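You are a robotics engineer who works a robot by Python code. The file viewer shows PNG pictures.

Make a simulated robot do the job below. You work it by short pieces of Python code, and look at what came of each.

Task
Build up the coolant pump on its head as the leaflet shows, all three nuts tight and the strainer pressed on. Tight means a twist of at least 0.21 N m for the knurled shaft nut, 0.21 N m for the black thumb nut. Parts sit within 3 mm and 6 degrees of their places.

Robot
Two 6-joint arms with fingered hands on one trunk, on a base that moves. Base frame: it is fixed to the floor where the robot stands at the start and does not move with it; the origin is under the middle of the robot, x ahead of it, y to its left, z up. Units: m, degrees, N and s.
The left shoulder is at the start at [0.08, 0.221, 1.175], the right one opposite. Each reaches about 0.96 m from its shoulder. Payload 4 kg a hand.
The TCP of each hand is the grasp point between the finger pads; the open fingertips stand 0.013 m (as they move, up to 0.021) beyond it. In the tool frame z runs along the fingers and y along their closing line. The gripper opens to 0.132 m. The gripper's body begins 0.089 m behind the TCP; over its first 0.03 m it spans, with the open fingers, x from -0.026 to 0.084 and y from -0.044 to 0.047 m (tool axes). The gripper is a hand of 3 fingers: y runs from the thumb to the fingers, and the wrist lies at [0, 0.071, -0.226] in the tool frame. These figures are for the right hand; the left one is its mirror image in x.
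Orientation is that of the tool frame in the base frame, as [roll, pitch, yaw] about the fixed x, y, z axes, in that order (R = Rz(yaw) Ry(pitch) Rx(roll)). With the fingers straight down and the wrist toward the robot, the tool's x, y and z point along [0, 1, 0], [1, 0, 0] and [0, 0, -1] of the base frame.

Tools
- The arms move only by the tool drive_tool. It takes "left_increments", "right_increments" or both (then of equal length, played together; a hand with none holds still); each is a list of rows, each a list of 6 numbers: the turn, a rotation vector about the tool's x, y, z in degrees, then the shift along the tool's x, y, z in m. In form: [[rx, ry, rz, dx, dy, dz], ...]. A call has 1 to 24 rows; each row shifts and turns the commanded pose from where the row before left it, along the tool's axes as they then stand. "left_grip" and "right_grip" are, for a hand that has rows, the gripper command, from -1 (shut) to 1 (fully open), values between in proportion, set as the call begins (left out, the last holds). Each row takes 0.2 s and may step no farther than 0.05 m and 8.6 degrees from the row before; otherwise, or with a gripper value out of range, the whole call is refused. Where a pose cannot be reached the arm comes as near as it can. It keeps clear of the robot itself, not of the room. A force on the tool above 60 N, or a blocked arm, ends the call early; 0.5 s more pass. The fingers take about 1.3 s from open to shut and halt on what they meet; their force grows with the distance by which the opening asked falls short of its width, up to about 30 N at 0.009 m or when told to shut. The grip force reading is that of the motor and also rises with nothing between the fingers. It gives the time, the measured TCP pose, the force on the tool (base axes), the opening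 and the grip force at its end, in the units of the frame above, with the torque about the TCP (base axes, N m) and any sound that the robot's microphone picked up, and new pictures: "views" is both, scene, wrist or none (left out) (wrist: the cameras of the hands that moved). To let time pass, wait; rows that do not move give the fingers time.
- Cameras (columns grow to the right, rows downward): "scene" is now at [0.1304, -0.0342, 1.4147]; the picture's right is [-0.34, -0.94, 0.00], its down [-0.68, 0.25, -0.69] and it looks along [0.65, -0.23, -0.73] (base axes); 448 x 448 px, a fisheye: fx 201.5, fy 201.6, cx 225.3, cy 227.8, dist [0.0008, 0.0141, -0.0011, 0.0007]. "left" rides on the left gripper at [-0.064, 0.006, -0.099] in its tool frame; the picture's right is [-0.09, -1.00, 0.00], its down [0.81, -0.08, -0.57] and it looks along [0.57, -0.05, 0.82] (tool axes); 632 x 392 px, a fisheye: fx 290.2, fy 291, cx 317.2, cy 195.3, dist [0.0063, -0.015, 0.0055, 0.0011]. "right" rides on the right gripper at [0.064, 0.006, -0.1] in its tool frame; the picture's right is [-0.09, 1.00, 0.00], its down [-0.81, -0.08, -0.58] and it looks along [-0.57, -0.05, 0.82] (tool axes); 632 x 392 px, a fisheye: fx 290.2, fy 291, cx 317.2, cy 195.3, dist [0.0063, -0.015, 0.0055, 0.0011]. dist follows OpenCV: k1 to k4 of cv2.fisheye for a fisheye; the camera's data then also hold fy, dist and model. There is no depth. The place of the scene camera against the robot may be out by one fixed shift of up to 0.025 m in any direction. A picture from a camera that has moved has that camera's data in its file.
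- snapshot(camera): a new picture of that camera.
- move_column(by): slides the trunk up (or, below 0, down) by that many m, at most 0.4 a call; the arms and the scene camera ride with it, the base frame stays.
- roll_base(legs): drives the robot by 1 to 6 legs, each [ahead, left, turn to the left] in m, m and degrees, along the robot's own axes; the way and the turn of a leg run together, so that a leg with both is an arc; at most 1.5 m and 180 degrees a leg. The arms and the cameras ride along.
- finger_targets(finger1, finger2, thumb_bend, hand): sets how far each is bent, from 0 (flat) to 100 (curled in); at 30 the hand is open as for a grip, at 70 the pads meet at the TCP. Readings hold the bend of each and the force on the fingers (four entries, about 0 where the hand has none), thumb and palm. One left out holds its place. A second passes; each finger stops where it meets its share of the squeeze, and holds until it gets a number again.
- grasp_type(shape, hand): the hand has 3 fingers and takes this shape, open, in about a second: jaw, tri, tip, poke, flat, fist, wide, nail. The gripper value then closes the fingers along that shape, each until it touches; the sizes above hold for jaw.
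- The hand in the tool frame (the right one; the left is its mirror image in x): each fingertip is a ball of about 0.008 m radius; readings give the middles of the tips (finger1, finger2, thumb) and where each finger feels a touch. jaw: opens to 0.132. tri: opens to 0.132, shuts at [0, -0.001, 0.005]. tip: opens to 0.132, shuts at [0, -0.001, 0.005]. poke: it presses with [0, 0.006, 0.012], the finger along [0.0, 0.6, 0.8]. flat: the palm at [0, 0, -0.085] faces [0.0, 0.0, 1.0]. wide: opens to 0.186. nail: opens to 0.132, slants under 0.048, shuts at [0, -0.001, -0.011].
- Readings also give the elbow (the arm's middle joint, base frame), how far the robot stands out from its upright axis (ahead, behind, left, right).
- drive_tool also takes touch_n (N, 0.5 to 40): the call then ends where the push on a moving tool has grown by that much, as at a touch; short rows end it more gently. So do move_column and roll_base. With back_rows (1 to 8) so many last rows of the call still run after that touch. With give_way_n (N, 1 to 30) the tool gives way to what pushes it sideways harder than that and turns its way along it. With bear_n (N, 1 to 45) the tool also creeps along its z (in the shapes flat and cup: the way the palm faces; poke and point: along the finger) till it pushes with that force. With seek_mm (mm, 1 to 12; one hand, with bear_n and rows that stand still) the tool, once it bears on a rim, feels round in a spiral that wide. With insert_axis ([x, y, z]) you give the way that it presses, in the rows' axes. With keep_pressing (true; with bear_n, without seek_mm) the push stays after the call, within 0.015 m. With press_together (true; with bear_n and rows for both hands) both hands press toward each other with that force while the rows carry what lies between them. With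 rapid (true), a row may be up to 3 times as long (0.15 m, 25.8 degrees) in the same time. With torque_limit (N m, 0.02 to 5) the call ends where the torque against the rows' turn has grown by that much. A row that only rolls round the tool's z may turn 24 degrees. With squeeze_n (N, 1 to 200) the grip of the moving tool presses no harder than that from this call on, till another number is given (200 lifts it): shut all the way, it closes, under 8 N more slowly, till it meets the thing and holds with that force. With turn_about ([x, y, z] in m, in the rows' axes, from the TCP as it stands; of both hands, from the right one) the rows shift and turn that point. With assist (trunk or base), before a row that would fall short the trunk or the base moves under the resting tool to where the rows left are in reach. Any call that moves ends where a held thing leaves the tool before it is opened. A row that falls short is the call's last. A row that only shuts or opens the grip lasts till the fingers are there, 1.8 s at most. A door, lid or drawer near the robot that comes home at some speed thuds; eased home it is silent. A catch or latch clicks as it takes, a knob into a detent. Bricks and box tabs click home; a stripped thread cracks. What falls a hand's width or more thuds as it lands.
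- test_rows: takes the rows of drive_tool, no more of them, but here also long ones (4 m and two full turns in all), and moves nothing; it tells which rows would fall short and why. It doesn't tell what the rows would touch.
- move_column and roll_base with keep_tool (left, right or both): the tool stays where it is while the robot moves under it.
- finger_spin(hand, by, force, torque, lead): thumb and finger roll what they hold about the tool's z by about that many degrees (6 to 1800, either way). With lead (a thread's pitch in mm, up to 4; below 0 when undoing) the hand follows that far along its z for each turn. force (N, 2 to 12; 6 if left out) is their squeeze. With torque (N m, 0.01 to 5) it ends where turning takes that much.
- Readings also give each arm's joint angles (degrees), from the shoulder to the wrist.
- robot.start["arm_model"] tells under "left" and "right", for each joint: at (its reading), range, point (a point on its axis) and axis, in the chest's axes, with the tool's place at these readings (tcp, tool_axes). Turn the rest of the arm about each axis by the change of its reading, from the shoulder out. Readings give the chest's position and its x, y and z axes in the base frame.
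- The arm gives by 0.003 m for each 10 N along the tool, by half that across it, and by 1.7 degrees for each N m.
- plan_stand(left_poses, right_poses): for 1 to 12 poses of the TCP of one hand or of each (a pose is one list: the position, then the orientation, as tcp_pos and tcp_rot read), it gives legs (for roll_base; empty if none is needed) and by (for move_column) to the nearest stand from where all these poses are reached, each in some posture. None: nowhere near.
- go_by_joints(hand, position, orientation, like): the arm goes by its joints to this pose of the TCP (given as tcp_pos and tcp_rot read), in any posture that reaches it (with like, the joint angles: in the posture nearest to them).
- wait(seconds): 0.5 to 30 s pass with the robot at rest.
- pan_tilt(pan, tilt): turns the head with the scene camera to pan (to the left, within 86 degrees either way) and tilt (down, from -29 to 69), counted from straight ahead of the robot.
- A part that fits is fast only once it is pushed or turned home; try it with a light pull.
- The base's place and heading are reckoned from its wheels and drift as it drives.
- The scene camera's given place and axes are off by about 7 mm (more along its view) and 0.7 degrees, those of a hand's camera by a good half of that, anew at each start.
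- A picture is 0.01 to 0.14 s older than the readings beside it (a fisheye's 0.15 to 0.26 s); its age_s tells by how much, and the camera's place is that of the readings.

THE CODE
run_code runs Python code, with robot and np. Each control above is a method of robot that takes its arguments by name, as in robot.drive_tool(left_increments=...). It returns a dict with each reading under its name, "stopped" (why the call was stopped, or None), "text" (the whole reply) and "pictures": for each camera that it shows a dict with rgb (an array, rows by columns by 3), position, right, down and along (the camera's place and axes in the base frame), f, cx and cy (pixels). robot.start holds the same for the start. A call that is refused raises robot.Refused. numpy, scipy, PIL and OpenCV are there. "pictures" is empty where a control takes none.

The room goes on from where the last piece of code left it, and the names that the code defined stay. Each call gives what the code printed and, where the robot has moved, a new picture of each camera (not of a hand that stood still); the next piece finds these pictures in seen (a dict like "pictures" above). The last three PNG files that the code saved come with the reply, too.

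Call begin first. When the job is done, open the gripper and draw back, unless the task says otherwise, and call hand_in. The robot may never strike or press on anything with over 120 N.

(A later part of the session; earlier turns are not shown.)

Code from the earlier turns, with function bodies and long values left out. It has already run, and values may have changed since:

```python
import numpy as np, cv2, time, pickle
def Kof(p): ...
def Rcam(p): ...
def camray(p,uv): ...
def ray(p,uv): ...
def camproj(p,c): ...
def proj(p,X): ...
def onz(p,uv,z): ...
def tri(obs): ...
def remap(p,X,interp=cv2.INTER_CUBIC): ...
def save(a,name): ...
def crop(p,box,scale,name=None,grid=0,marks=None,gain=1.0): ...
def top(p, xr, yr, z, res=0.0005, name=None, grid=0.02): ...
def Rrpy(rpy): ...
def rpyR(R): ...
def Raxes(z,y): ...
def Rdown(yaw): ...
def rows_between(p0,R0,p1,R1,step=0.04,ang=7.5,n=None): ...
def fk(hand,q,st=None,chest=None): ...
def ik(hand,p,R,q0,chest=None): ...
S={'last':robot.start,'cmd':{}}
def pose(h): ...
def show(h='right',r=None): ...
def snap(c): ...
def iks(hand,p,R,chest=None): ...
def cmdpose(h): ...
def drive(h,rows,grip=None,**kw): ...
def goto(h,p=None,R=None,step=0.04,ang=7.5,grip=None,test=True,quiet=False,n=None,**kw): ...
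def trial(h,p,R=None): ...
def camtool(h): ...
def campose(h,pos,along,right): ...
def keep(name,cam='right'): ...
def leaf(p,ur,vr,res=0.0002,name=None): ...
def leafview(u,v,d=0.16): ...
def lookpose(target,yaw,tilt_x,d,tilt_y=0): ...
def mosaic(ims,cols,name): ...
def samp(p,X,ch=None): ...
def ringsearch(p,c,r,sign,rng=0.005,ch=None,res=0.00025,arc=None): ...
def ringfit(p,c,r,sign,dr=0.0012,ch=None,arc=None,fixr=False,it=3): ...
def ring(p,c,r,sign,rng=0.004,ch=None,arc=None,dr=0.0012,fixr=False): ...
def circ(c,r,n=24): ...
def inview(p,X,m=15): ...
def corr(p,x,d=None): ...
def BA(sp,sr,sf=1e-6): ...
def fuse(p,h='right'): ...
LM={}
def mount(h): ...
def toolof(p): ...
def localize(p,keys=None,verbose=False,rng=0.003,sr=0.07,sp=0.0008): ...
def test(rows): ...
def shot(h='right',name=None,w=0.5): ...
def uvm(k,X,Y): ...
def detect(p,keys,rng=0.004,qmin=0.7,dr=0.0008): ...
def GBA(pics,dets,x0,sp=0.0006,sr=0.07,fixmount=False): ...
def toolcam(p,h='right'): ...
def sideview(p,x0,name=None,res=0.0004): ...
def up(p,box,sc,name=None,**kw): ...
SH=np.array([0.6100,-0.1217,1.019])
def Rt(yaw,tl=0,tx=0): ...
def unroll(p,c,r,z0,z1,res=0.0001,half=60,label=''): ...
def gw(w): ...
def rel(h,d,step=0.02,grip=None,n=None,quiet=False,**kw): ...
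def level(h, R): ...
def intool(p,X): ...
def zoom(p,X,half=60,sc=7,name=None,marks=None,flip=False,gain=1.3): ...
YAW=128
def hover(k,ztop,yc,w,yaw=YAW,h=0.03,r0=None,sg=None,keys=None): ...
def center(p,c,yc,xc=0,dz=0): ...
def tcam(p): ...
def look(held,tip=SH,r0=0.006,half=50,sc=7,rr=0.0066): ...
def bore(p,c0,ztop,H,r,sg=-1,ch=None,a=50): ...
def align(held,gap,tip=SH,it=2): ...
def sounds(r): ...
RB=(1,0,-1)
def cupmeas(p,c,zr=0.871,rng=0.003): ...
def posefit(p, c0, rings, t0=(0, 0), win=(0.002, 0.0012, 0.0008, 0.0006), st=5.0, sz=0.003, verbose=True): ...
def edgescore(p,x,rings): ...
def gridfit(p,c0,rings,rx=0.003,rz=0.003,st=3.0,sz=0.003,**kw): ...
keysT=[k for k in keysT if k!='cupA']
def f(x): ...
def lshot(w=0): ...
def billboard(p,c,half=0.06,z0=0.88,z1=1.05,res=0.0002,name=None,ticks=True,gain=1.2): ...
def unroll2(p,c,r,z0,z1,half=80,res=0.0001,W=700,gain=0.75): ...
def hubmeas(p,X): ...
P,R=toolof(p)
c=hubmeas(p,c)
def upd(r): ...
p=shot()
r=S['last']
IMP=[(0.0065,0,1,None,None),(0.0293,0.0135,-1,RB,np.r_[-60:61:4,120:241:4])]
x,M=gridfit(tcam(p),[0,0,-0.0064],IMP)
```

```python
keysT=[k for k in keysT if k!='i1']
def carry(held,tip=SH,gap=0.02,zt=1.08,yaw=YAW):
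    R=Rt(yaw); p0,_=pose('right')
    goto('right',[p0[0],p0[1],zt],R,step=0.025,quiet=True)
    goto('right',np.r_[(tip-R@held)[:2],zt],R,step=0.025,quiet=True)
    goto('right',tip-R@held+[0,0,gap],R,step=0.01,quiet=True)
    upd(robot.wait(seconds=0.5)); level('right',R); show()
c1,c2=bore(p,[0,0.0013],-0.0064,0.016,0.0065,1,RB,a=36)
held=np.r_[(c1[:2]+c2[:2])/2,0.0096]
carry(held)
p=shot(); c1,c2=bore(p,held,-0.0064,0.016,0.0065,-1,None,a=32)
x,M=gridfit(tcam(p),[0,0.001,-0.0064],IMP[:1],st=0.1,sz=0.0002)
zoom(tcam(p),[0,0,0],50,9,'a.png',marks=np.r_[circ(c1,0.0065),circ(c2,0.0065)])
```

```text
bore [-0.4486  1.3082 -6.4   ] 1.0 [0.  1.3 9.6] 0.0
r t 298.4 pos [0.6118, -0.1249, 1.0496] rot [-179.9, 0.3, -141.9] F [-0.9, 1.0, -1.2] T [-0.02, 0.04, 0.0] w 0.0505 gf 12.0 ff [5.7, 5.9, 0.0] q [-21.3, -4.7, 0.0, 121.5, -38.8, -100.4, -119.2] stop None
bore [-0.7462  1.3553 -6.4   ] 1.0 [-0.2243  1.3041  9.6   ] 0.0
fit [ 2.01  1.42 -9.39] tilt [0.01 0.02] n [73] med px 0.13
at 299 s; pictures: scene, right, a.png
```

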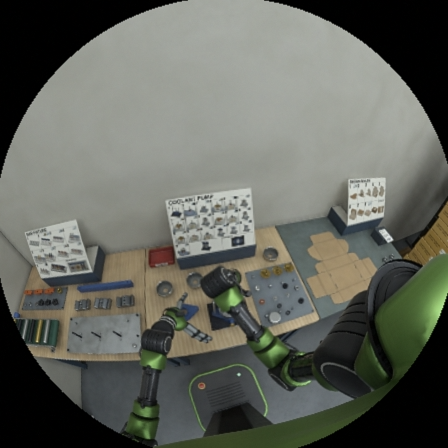

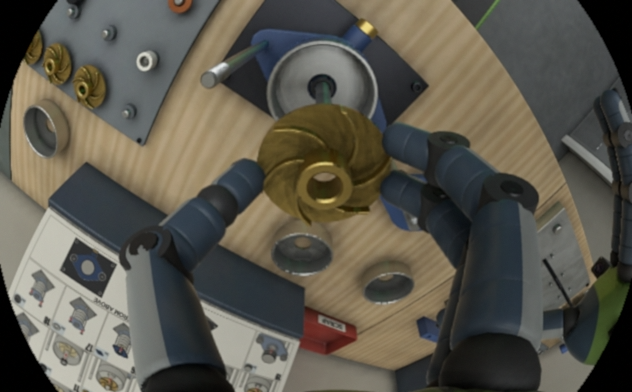

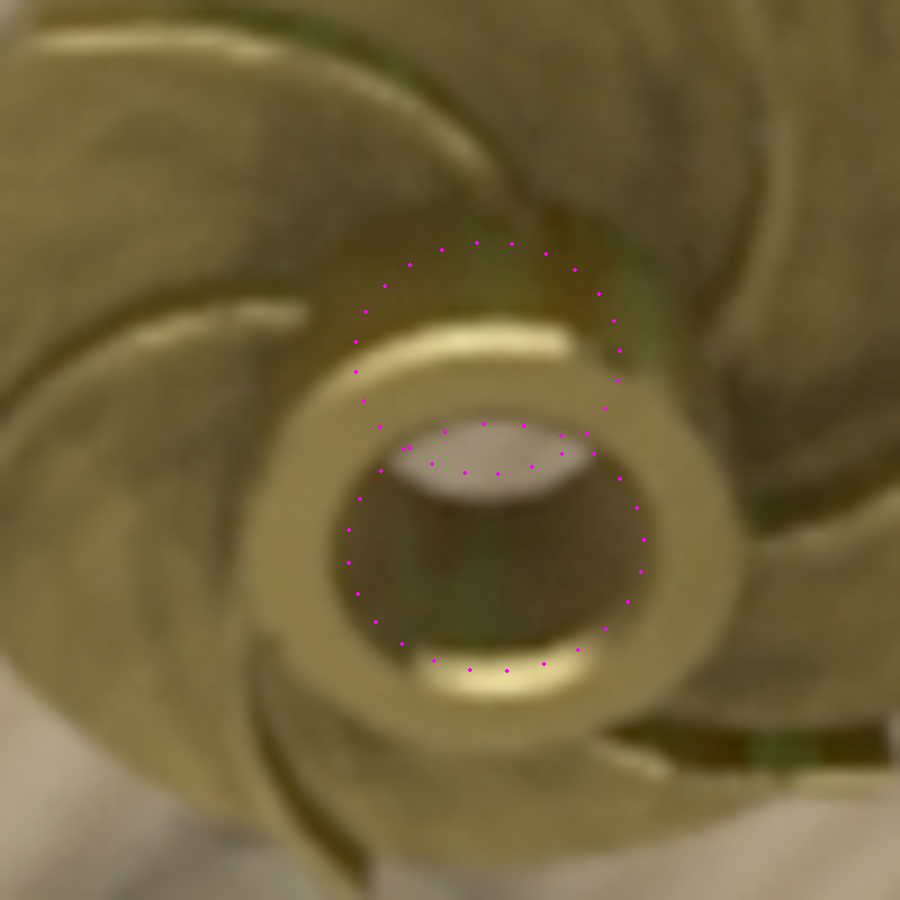

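```python
def bore(p,c0,ztop,H,r,sg=-1,ch=None,a=40):
    q=tcam(p)
    c1,_,q1=ringfit(q,[c0[0]+0.0003,c0[1],ztop],r,sg,0.0016,ch,arc=np.arange(-a,a+1,4),fixr=True)
    c2,_,q2=ringfit(q,[c0[0]-0.0008,c0[1],ztop+H],r,sg,0.0016,ch,arc=np.arange(180-a,181+a,4),fixr=True)
    print('bore',(c1*1000).round(2),q1,(c2*1000).round(2),q2); return c1,c2
c1,c2=bore(p,held,-0.0064,0.016,0.0065,-1,None,a=32)
held=np.r_[(c1[:2]+c2[:2])/2,0.0096]
align(held,0.003,it=3)
p,L,B=look(held)
```

```text
bore [-0.75  1.35 -6.4 ] 1.0 [-1.66  1.15  9.6 ] 1.0
err [ -0.65   1.42 -17.7 ]
err [-0.61 -0.16 -0.97]
err [-0.42  0.33 -0.18]
loc 4 shift [-0.16  0.34 -0.18] [-0.    0.01  0.  ] med 0.11476754298811898
bore-tip [-0.48  0.05  2.  ] rpy [-179.96    0.24 -141.94]
at 303 s; pictures: scene, right, a.png
```

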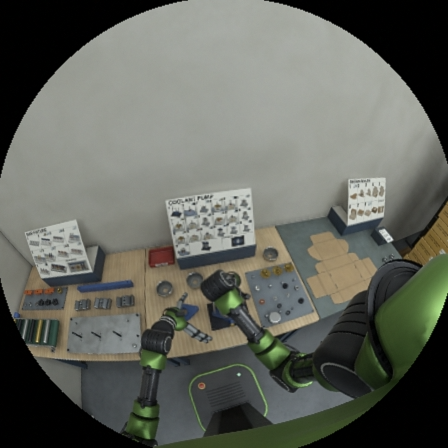

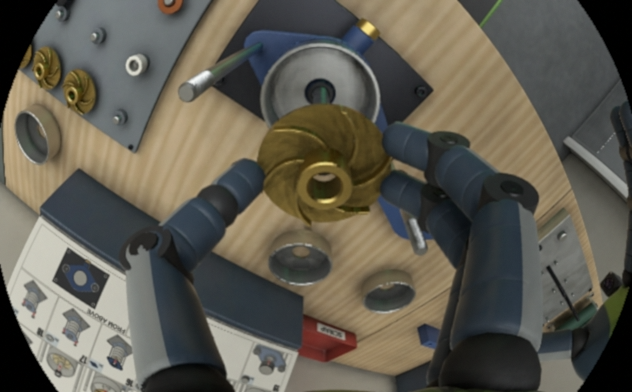

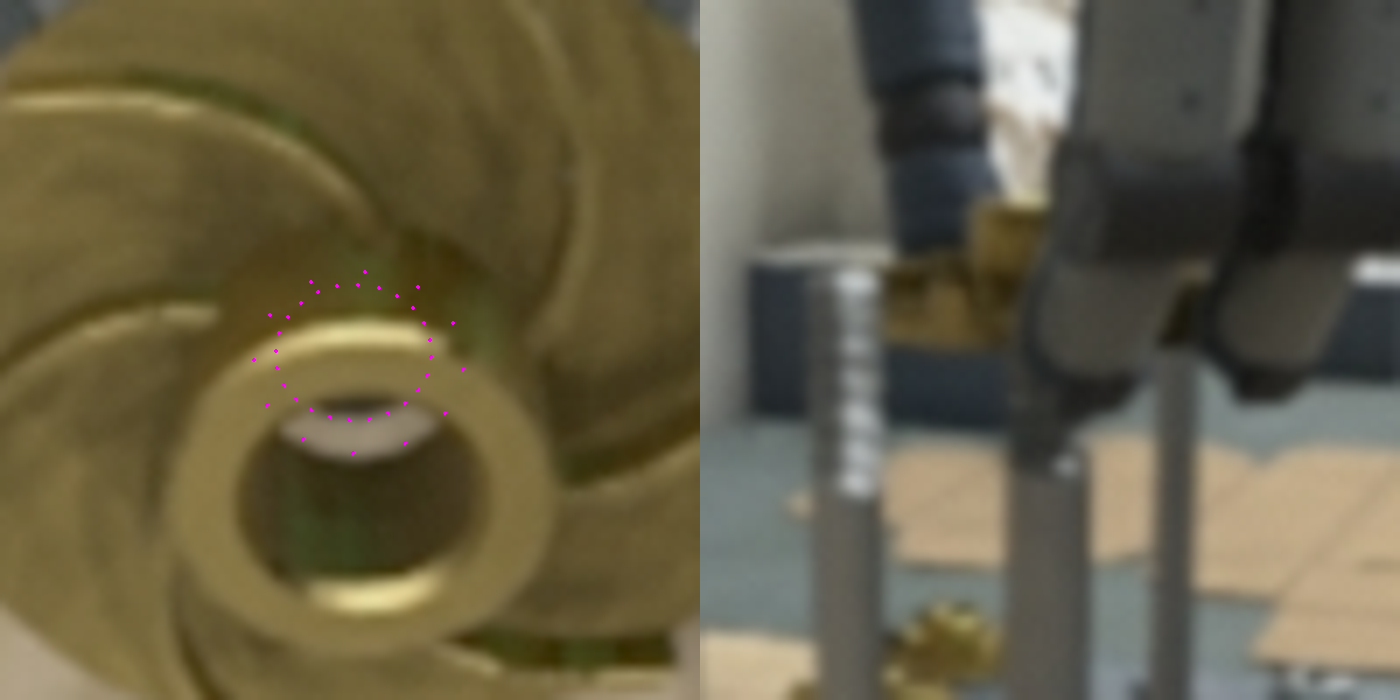

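```python
rel('right',[0.0002,0,0],quiet=True)
r=rel('right',[0,0,-0.022],step=0.001,touch_n=3)
p,L,B=look(held); show()
```

```text
r t 307.9 pos [0.611, -0.1228, 1.0097] rot [-179.9, 0.3, -141.9] F [0.9, 0.2, -0.5] T [0.02, -0.02, -0.02] w 0.0504 gf 12.2 ff [5.7, 6.1, 0.0] q [-21.6, -6.6, 0.0, 116.3, -38.3, -95.0, -114.5] stop None
loc 2 shift [-1.44 -0.13 -0.22] [-0.    0.03 -0.02] med 0.021619520303389095
bore-tip [ -0.19   0.51 -19.28] rpy [-179.96    0.26 -141.97]
r t 308.4 pos [0.611, -0.1228, 1.0095] rot [-179.9, 0.3, -141.9] F [0.3, 0.9, 0.0] T [-0.02, 0.03, 0.0] w 0.0504 gf 12.1 ff [5.5, 6.1, 0.0] q [-21.6, -6.6, 0.0, 116.3, -38.3, -95.0, -114.5] stop None
at 308 s; pictures: scene, right, a.png
```

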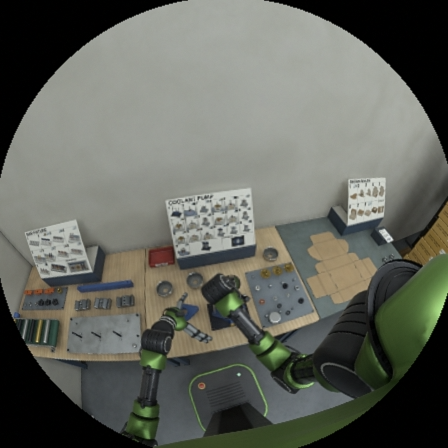

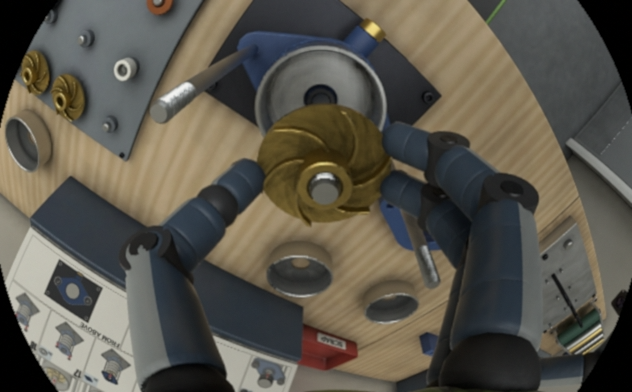

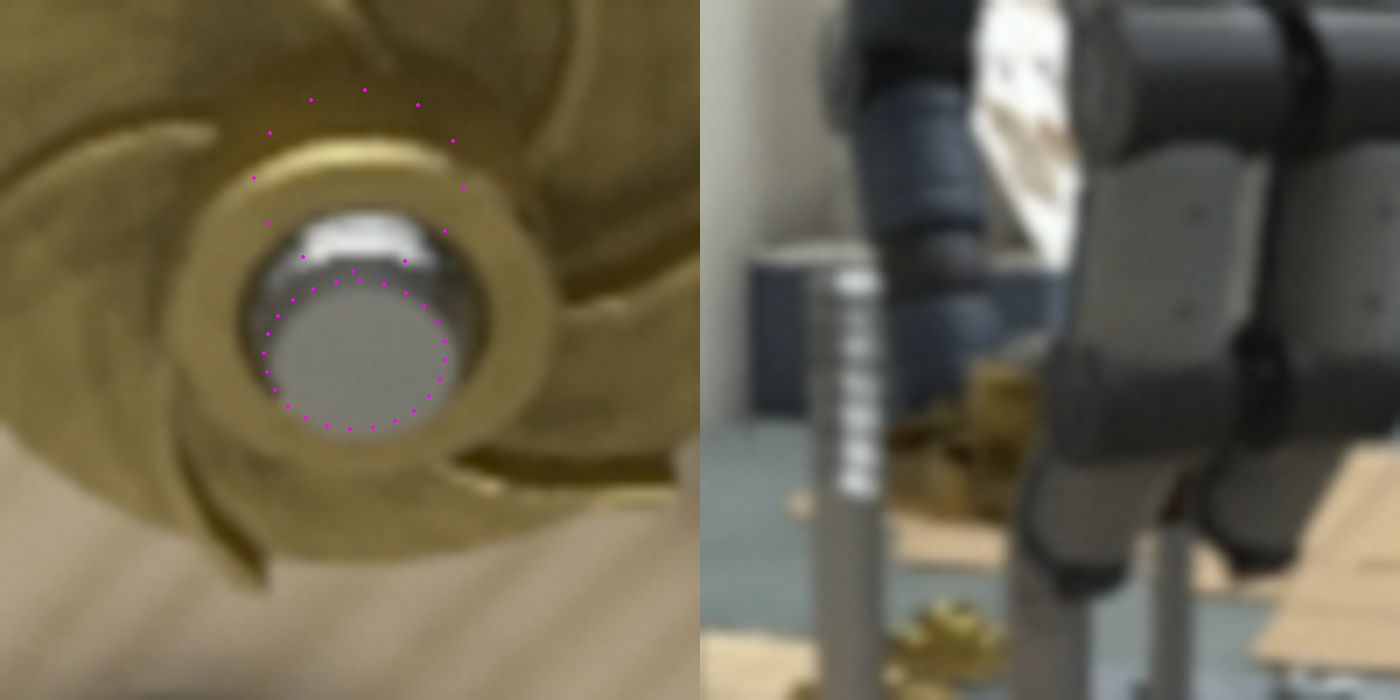

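```python
def slide(zto,touch=4,step=0.003):
    P,_=pose('right'); return rel('right',[0,0,zto-P[2]],step=step,touch_n=touch)
r=slide(0.942)
if not r['stopped']:
    drive('right',[[0]*6]*2,gw(0.066)); show()
    p=shot(); L=lshot()
    mosaic([zoom(p,[SH[0],SH[1],0.92],110,3),billboard(L,SH,z0=0.87,z1=0.99)],2,'a.png')
```

```text
r t 313.4 pos [0.6099, -0.122, 0.9437] rot [-179.9, 0.3, -141.9] F [0.3, 0.3, -0.9] T [0.01, 0.04, -0.01] w 0.0504 gf 12.2 ff [6.1, 6.4, 0.0] q [-21.7, -7.9, 0.0, 106.4, -38.2, -86.3, -107.6] stop None
r t 314.7 pos [0.6103, -0.1221, 0.9421] rot [-179.9, 0.3, -141.9] F [-0.3, -0.1, 0.3] T [0.02, 0.01, -0.02] w 0.0649 gf 0.0 ff [0.1, 0.1, 0.0] q [-21.7, -7.9, 0.0, 106.3, -38.3, -86.2, -107.5] stop None
at 315 s; pictures: scene, right, a.png
```

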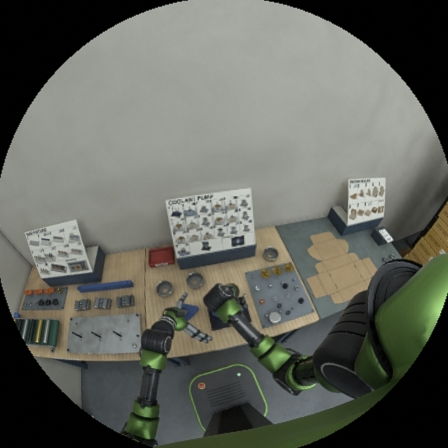

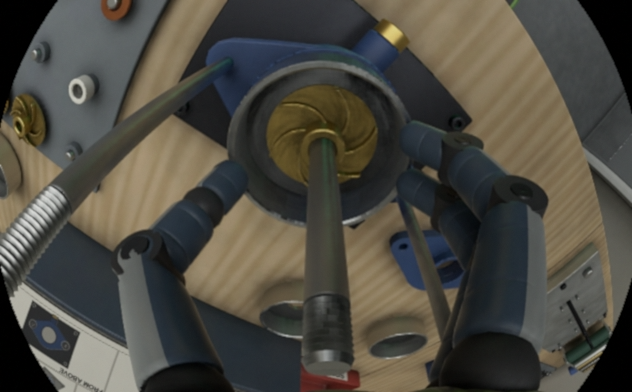

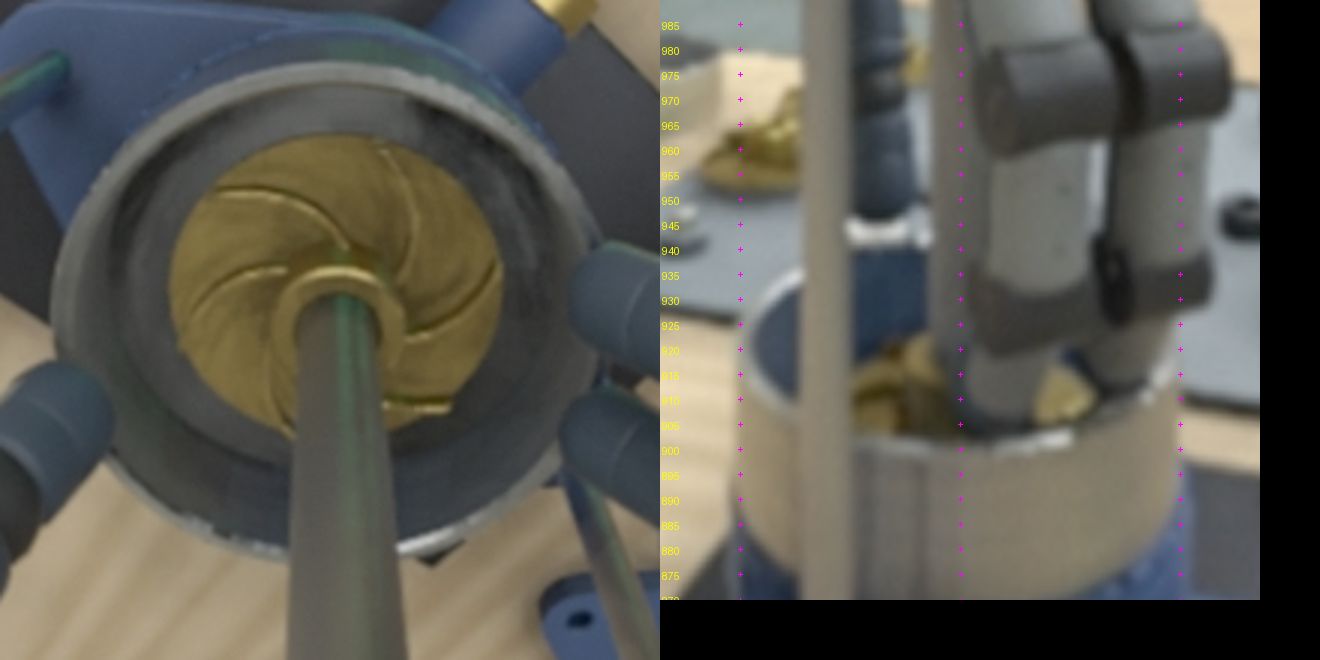

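```python
def leave(z=1.072):
    P,_=pose('right'); rel('right',[0,0,z-P[2]],step=0.012,quiet=True)
def stackview(z,name='b.png'):
    L=lshot(); p=localize(shot(w=0.3),keysT,rng=0.002)
    mosaic([billboard(L,SH,z0=z-0.05,z1=z+0.04,res=0.00016),unroll2(L,SH,0.044,z-0.04,z+0.016,W=500),unroll2(L,SH,0.0106,z-0.04,z+0.016,W=160,half=70)],3,name)
    return p,L
leave(); stackview(0.925)
def pick_ring(k,yaw,w,zgrip,yc,sq,rb=0.0066,ztop=None,touch=True,close=True,sg=1,ch=None,zt=1.0):
    X=LM[k][0].copy(); R=Rt(yaw); keys=[a for a in keysT if a!=k]
    p0,_=pose('right')
    if p0[2]>1.05: goto('right',[X[0],min(X[1],-0.30),1.06],R,step=0.035,grip=gw(w),quiet=True)
    goto('right',X-R@[0,yc,0]+[0,0,0.035],R,step=0.03,grip=gw(w),quiet=True)
    upd(robot.wait(seconds=0.5)); level('right',R)
    for dz in (0.016,0.009):
        p=localize(shot(),keys,rng=0.002); c,rr,q=ring(p,X,rb,sg,0.002,ch); P,_=toolof(p)
        print('ring',c,round(rr,5),round(q,2),'tool',(intool(p,c)*1000).round(2))
        if q<0.5 or np.linalg.norm(c-X)>0.002: c=X; print('  using map')
        center(p,c,yc,dz=zgrip+dz-P[2])
    p=localize(shot(),keys,rng=0.002); P,_=toolof(p); print('tool',(intool(p,c)*1000).round(2))
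    center(p,c,yc,dz=-0.002)
    r=rel('right',[0,0,zgrip-P[2]+0.002-(0.003 if touch else 0)],step=0.001,touch_n=2.5)
    if touch and r['stopped']: rel('right',[0,0,0.0007],quiet=True)
    p=localize(shot(),keys,rng=0.002); P,_=toolof(p); print('at',P,'tool',(intool(p,c)*1000).round(2),S['last'].get('right_touch'))
    S['zgrip']=P[2]; zoom(p,c,90,5,'a.png'); return p,c
p,c=pick_ring('s1',90,0.028,0.8635,0.0018,10)
```

```text
Traceback (most recent call last):
  File "code71", line 7, in <module>
    leave(); stackview(0.925)
             ~~~~~~~~~^^^^^^^
  File "code71", line 4, in stackview
    L=lshot(); p=localize(shot(w=0.3),keysT,rng=0.002)
                          ~~~~^^^^^^^
  File "code25", line 2, in shot
    if w: upd(robot.wait(seconds=w))
              ~~~~~~~~~~^^^^^^^^^^^
Refused: 0.3 is not a number from 0.5 to 30
at 318 s; pictures: scene, right
```

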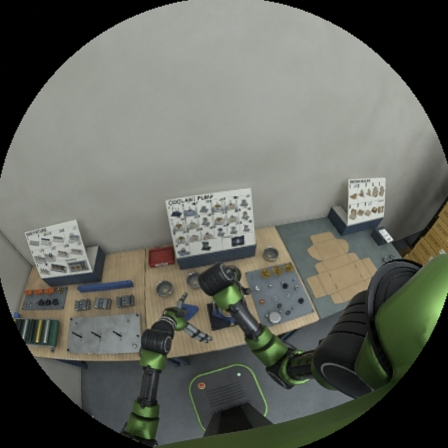

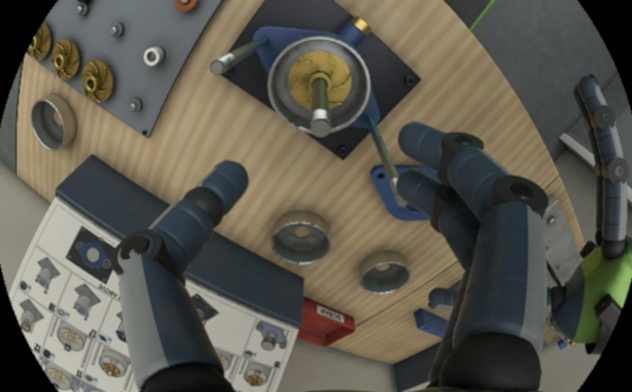

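```python
def stackview(z,name='b.png'):
    p=localize(shot(),keysT,rng=0.002); L=lshot()
    mosaic([billboard(L,SH,z0=z-0.05,z1=z+0.04,res=0.00016),np.hstack([unroll2(L,SH,0.044,z-0.04,z+0.016,W=500),unroll2(L,SH,0.0106,z-0.04,z+0.016,W=160,half=70)])],2,name)
    return p,L
_goto=goto
def goto(h,p=None,R=None,**kw):
    p0,R0=pose(h); pp=p0 if p is None else np.array(p,float); RR=R0 if R is None else R
    if np.linalg.norm(pp-p0)>0.03 or R is not None:
        t=robot.test_rows(**{h+'_increments':rows_between(p0,R0,pp,RR,0.06,12)})
        if 'every row is in reach' not in t['text']: raise RuntimeError(t['text'])
    r=_goto(h,p,R,**kw)
    if r['stopped'] and 'touch_n' not in kw: raise RuntimeError(r['stopped'])
    return r
stackview(0.925)
def pick_ring(k,yaw,w,zgrip,yc,rb=0.0066,touch=True,sg=1,ch=None,hov=0.035):
    X=LM[k][0].copy(); R=Rt(yaw); keys=[a for a in keysT if a!=k]
    p0,_=pose('right')
    if p0[2]>1.05: goto('right',[X[0]*0.5+0.31,min(X[1],-0.30),1.06],Rt(YAW),step=0.035,grip=gw(w),quiet=True)
    goto('right',X-R@[0,yc,0]+[0,0,hov+0.03],R,step=0.03,grip=gw(w),quiet=True)
    goto('right',X-R@[0,yc,0]+[0,0,hov],R,step=0.015,quiet=True)
    upd(robot.wait(seconds=0.5)); level('right',R)
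    for dz in (0.016,0.009):
        p=localize(shot(),keys,rng=0.002); c,rr,q=ring(p,X,rb,sg,0.002,ch); P,_=toolof(p)
        print('ring',c,round(rr,5),round(q,2),'tool',(intool(p,c)*1000).round(2))
        if q<0.5 or np.linalg.norm(c-X)>0.0025: c=X; print('  using map')
        center(p,c,yc,dz=zgrip+dz-P[2])
    p=localize(shot(),keys,rng=0.002); P,_=toolof(p); print('tool',(intool(p,c)*1000).round(2))
    center(p,c,yc,dz=-0.002)
    r=rel('right',[0,0,zgrip-P[2]+0.002-(0.003 if touch else 0)],step=0.001,touch_n=2.5)
    if touch and r['stopped']: rel('right',[0,0,0.0007],quiet=True)
    p=localize(shot(),keys,rng=0.002); P,_=toolof(p); print('at',P,'tool',(intool(p,c)*1000).round(2),S['last'].get('right_touch'))
    S['zgrip']=P[2]; zoom(p,c,90,5,'a.png'); return p,c
p,c=pick_ring('s1',90,0.028,0.8635,0.0018)
```

```text
ring [ 0.5556 -0.3656  0.8585] 0.00653 0.79 tool [ 0.02  0.03 35.87]
ring [ 0.5556 -0.3656  0.8585] 0.00652 0.82 tool [-0.66  2.56 21.16]
tool [-0.39  1.32 13.91]
   NOTE {'stopped in row 10 (right hand)': "the force on the tool changed by as much as was asked; the commanded pose now lies on the row's line, as far along as the tool got"}
r t 330.7 pos [0.556, -0.3662, 0.8628] rot [-180.0, 0.0, 179.8] F [0.2, 0.7, 0.0] T [0.0, -0.01, 0.01] w 0.0286 gf 0.1 ff [0.0, 0.0, 0.1] q [19.7, -9.5, 0.0, 94.3, -39.3, -73.7, -101.5] stop stopped in row 10 (right hand): the force on the tool changed by as much as was asked; the commanded pose now lies on the row's line, as far along as the tool got
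at [ 0.5561 -0.3669  0.8624] tool [0.48 1.3  3.98] None
at 332 s; pictures: scene, right, b.png, a.png
```

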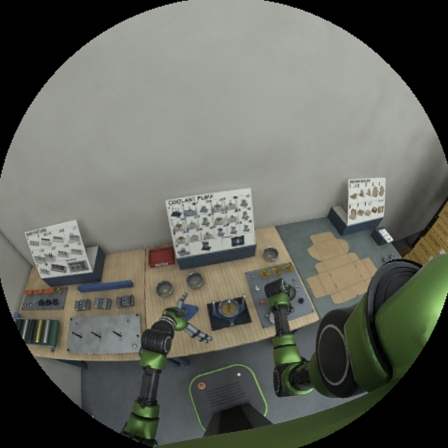

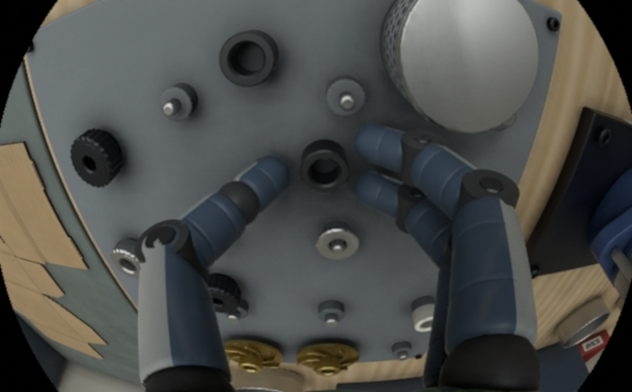

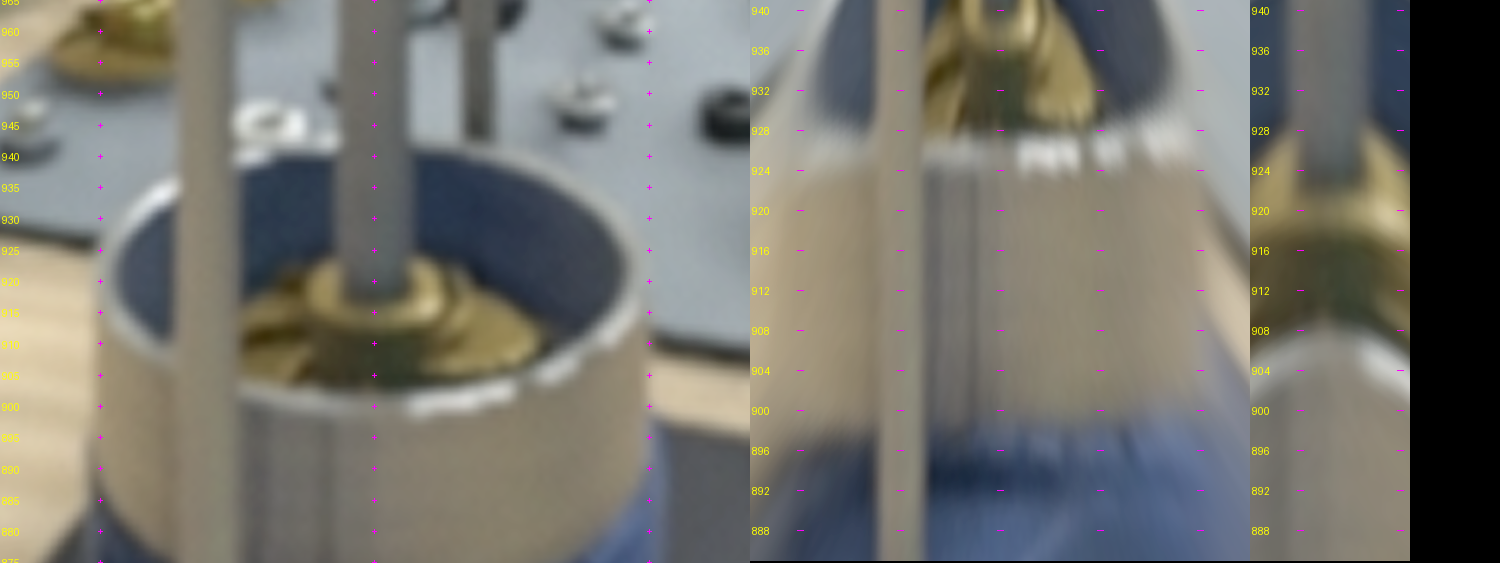

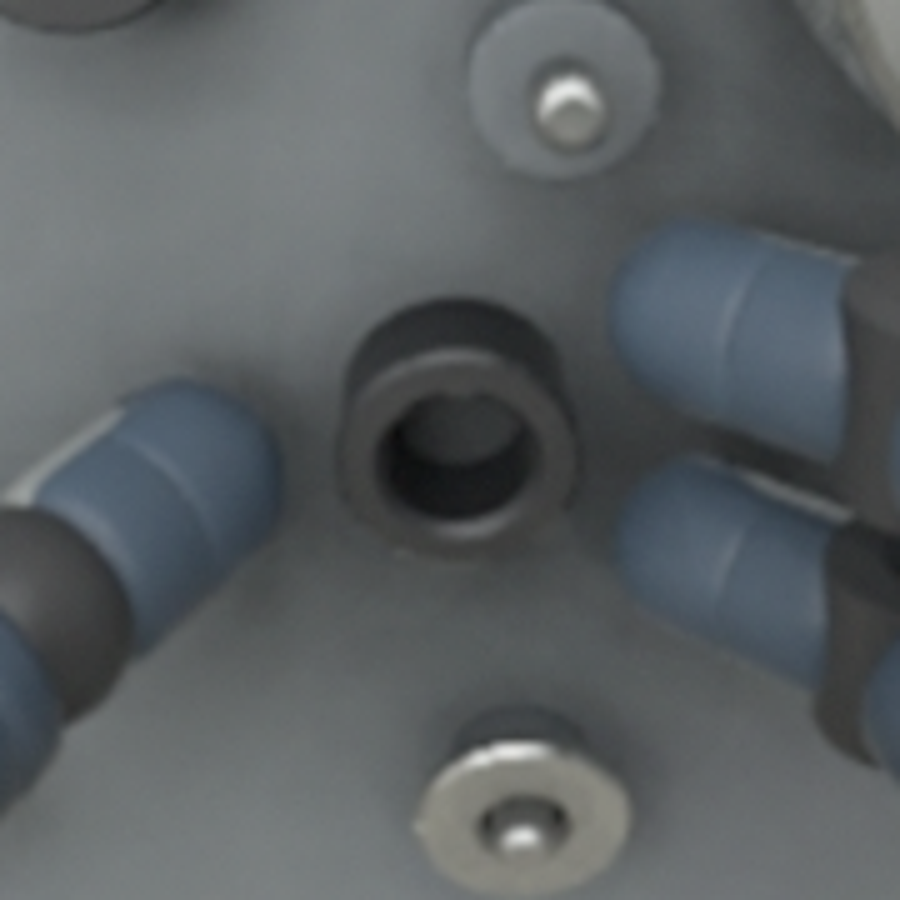

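```python
def upd(r):
    if 'right_tcp_pos' in r or 'left_tcp_pos' in r:
        d={k:v for k,v in S['last'].items() if k in robot.start}; d.update(r); S['last']=d
        sn={k:r[k] for k in r if k not in robot.start and not any(t in k for t in ['mean force','joints allow','_touch','stopped in row'])}
        if sn: print('   NOTE',sn)
    return r
def grab(k,sq,lift=0.04):
    global keysT
    r=drive('right',[[0]*6],-1,squeeze_n=sq); show(); print(r['right_finger forces'],r.get('right_touch'))
    rel('right',[0,0,0.012],step=0.002,quiet=True); rel('right',[0,0,lift-0.012],step=0.006)
    keysT=[a for a in keysT if a!=k]
def carry(held,tip=SH,gap=0.02,zt=1.08,yaw=YAW):
    R=Rt(yaw); p0,_=pose('right')
    if p0[2]<0.96: goto('right',[max(p0[0],0.57),p0[1],0.97],R,step=0.02,ang=6,quiet=True)
    p0,_=pose('right')
    goto('right',[max(p0[0],0.59),p0[1],zt],R,step=0.025,quiet=True)
    goto('right',np.r_[(tip-R@held)[:2],zt],R,step=0.025,quiet=True)
    goto('right',tip-R@held+[0,0,gap],R,step=0.01,quiet=True)
    upd(robot.wait(seconds=0.5)); level('right',R); show()
grab('s1',10)
ztop=0.0033; held=np.array([-0.001,0.002,ztop+0.012])
carry(held)
p=shot(); c1,c2=bore(p,held,ztop,0.012,0.0065)
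held=np.r_[(c1[:2]+c2[:2])/2,ztop+0.012]
align(held,0.003,it=3)
p,L,B=look(held)
```

```text
r t 333.2 pos [0.5558, -0.3661, 0.8629] rot [-180.0, 0.0, 179.8] F [0.4, 0.6, 0.2] T [-0.01, -0.03, 0.01] w 0.0133 gf 10.1 ff [5.2, 4.8, 0.0] q [19.7, -9.5, 0.0, 94.3, -39.3, -73.7, -101.5] stop None
[5.2, 4.8, 0.0, 0.1, 9.4, 0.1] [[0.0089, 0.0092, 0.005], [-0.0073, 0.0092, 0.0045], [0.0004, -0.0082, 0.0039]]
r t 336.2 pos [0.5556, -0.3683, 0.9031] rot [-179.9, 0.2, 179.8] F [0.0, -0.2, -0.4] T [0.03, 0.0, 0.01] w 0.0125 gf 10.5 ff [5.1, 4.5, 0.1] q [20.0, -10.4, 0.0, 102.0, -38.3, -78.7, -106.0] stop None
r t 344.5 pos [0.6113, -0.1234, 1.0551] rot [179.7, -0.1, -142.0] F [-0.3, 0.1, 0.0] T [-0.01, 0.01, -0.03] w 0.0125 gf 9.8 ff [5.5, 4.5, 0.1] q [-21.3, -4.1, 0.0, 121.7, -38.8, -101.4, -119.9] stop None
bore [-0.58  2.01  3.3 ] 1.0 [-1.68  1.62 15.3 ] 1.0
err [ -1.17  -0.35 -17.09]
err [-0.15  0.85  0.57]
err [ 0.82 -0.45 -0.46]
loc 3 shift [ 0.03  0.25 -0.38] [0.02 0.01 0.02] med 0.05328281159391679
bore-tip [-0.68  0.47  3.6 ] rpy [ 179.69   -0.2  -141.88]
at 349 s; pictures: scene, right, a.png
```

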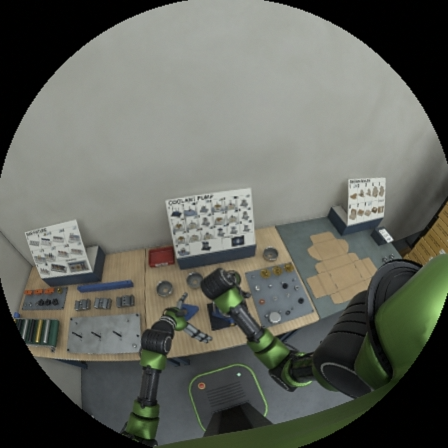

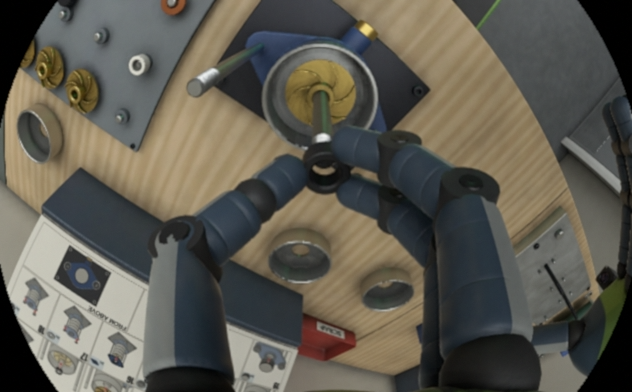

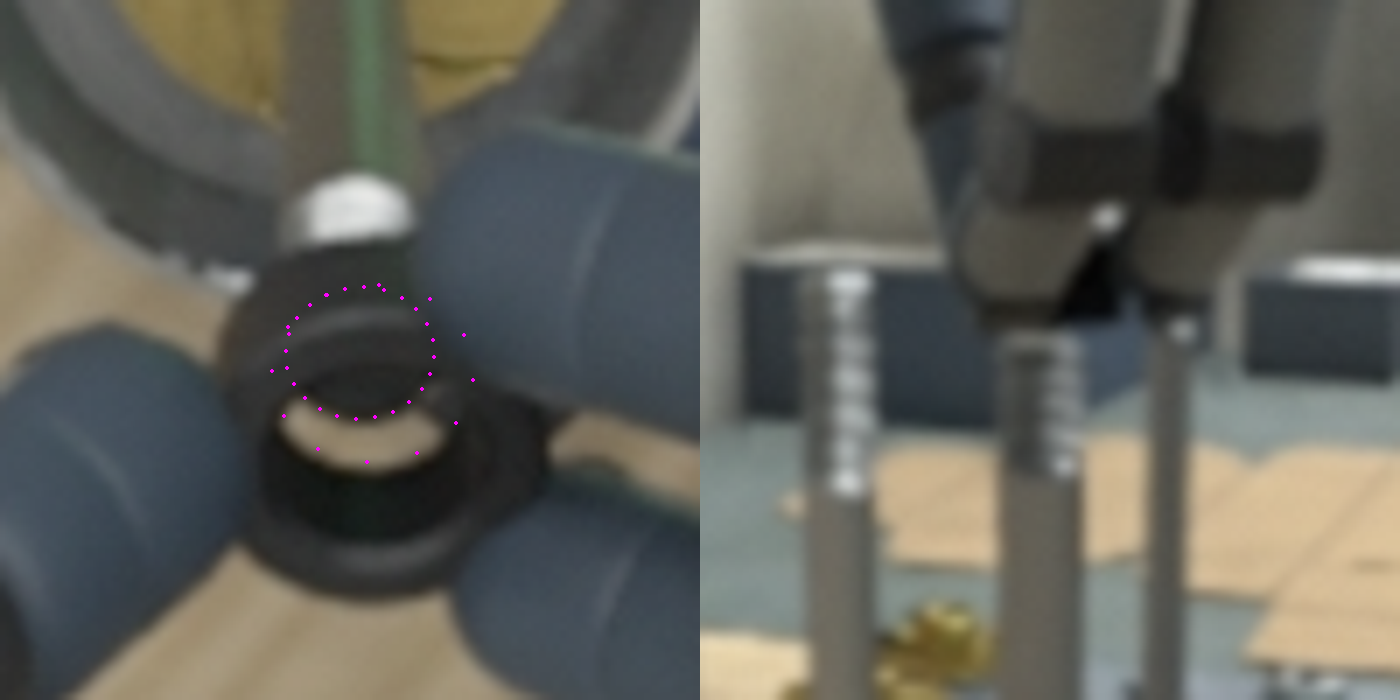

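```python
def insert(depth=0.02,touch=3):
    r=rel('right',[0,0,-depth],step=0.001,touch_n=touch); return r
r=insert(0.018)
if not r['stopped']:
    r=slide(0.945)
    if not r['stopped']: r=slide(0.9345,touch=2.5,step=0.001)
p=shot(); L=lshot(); print(toolof(p)[0],S['last'].get('right_mean force'))
mosaic([zoom(p,[SH[0],SH[1],0.93],80,4),billboard(L,SH,z0=0.87,z1=0.99)],2,'a.png')
```

```text
r t 353.1 pos [0.611, -0.1243, 1.0205] rot [179.7, -0.2, -142.0] F [0.8, 0.7, 0.9] T [0.04, 0.02, -0.01] w 0.0126 gf 10.5 ff [5.7, 6.0, 0.0] q [-21.2, -6.0, 0.0, 117.6, -38.1, -96.6, -116.3] stop None
r t 359.3 pos [0.6099, -0.1239, 0.945] rot [179.7, -0.2, -142.0] F [0.9, 1.7, 1.7] T [0.04, -0.01, -0.01] w 0.0126 gf 9.7 ff [4.9, 6.8, 0.1] q [-21.2, -7.8, 0.0, 106.5, -37.9, -86.5, -108.4] stop None
r t 361.6 pos [0.6099, -0.1247, 0.9351] rot [179.7, -0.2, -142.0] F [0.9, 1.9, 1.7] T [0.02, -0.01, 0.02] w 0.0117 gf 10.4 ff [4.8, 6.6, 0.0] q [-21.2, -7.8, 0.0, 104.9, -37.9, -85.1, -107.4] stop None
[ 0.6101 -0.1249  0.9341] [1.37, 1.53, 2.05]
at 362 s; pictures: scene, right, a.png
```

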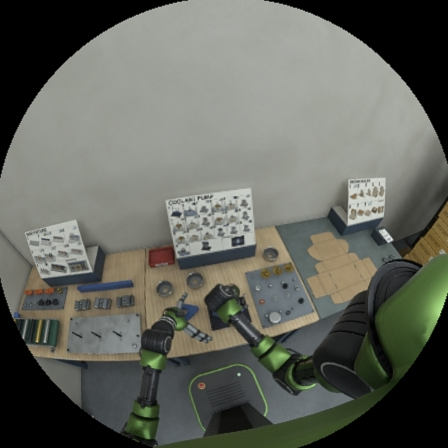

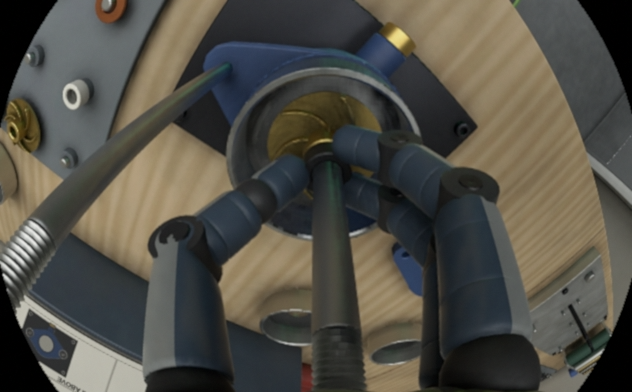

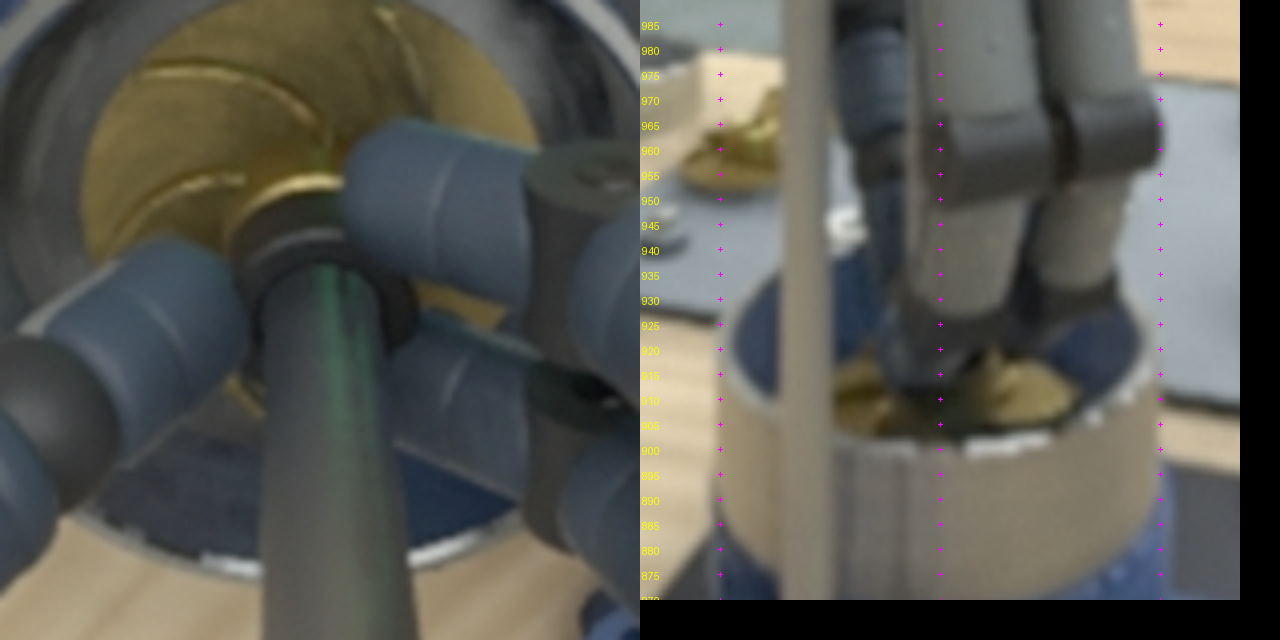

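```python
drive('right',[[0]*6]*2,gw(0.026)); leave(); stackview(0.925)
q0=S['last']['right_joint angles']
for zc in [1.533,1.49,1.45,1.40]:
    for nm,P,yaw in [('B',(0.831,-0.012,0.87),128),('B',(0.831,-0.012,0.87),160),('C',(0.827,0.151,0.87),150),('D',(0.858,-0.458,0.87),128),('D',(0.858,-0.458,0.87),145),('cov',(0.676,0.082,0.86),178),('top',(0.61,-0.122,1.085),128),('top',(0.61,-0.122,1.07),174),('top',(0.61,-0.122,1.02),174)]:
        q,e=ik('right',np.array(P),Rt(yaw),q0,[0.18,0.03,zc]); print(zc,nm,yaw,q.round(0),round(e,1))
```

```text
1.533 B 128 [-23.  47.   0.  12. -47. -58. -78.] 3.3
1.533 B 160 [ -21.   32.    0.   40.  -36.  -47. -119.] 0.0
1.533 C 150 [-36.  48.   0.  12. -50. -47. -83.] 36.4
1.533 D 128 [  21.   47.    0.   12.  -43.  -28. -116.] 14.0
1.533 D 145 [  23.   47.    0.   12.  -23.  -20. -149.] 9.2
1.533 cov 178 [ -38.   11.    0.   71.  -31.  -54. -127.] 0.0
1.533 top 128 [ -22.   -2.    0.  125.  -40. -105. -123.] 0.0
1.533 top 174 [ -15.   -9.    0.  129.  -14.  -82. -162.] 0.0
1.533 top 174 [ -15.  -12.    0.  123.  -14.  -73. -159.] 0.0
1.49 B 128 [-24.  37.   0.  40. -41. -71. -92.] 0.0
1.49 B 160 [ -21.   28.    0.   54.  -32.  -55. -126.] 0.0
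1.49 C 150 [-36.  52.   0.  12. -47. -52. -88.] 17.8
1.49 D 128 [  21.   43.    0.   28.  -31.  -40. -130.] 0.0
1.49 D 145 [  23.   40.    0.   35.  -14.  -36. -159.] 0.0
1.49 cov 178 [ -38.   10.    0.   80.  -29.  -60. -132.] 0.0
1.49 top 128 [ -22.    1.    0.  129.  -42. -111. -128.] 0.0
1.49 top 174 [ -15.   -6.    0.  134.  -13.  -90. -164.] 0.0
1.49 top 174 [ -15.  -10.    0.  129.  -14.  -81. -161.] 0.0
1.45 B 128 [-24.  34.   0.  52. -40. -78. -98.] 0.0
1.45 B 160 [ -21.   27.    0.   63.  -29.  -62. -131.] 0.0
1.45 C 150 [-36.  55.   0.  12. -44. -57. -92.] 2.7
1.45 D 128 [  21.   38.    0.   45.  -26.  -50. -138.] 0.0
1.45 D 145 [  23.   36.    0.   48.  -11.  -45. -163.] 0.0
1.45 cov 178 [ -38.    9.    0.   87.  -27.  -66. -135.] 0.0
1.45 top 128 [ -22.    5.    0.  133.  -43. -115. -133.] 6.5
1.45 top 174 [ -15.   -2.    0.  138.  -14.  -98. -165.] 0.0
1.45 top 174 [ -15.   -7.    0.  133.  -13.  -88. -163.] 0.0
1.4 B 128 [ -24.   33.    0.   62.  -39.  -85. -104.] 0.0
1.4 B 160 [ -21.   26.    0.   72.  -27.  -69. -135.] 0.0
1.4 C 150 [ -36.   46.    0.   39.  -39.  -71. -105.] 0.0
1.4 D 128 [  21.   36.    0.   56.  -23.  -59. -143.] 0.0
1.4 D 145 [  23.   34.    0.   59.  -10.  -55. -165.] 0.0
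1.4 cov 178 [ -38.   10.    0.   94.  -26.  -74. -139.] 0.0
1.4 top 128 [ -23.    7.    0.  138.  -46. -115. -139.] 28.9
1.4 top 174 [ -15.    5.    0.  142.  -14. -108. -168.] 0.0
1.4 top 174 [ -15.   -2.    0.  138.  -14.  -98. -165.] 0.0
at 367 s; pictures: scene, right, b.png
```

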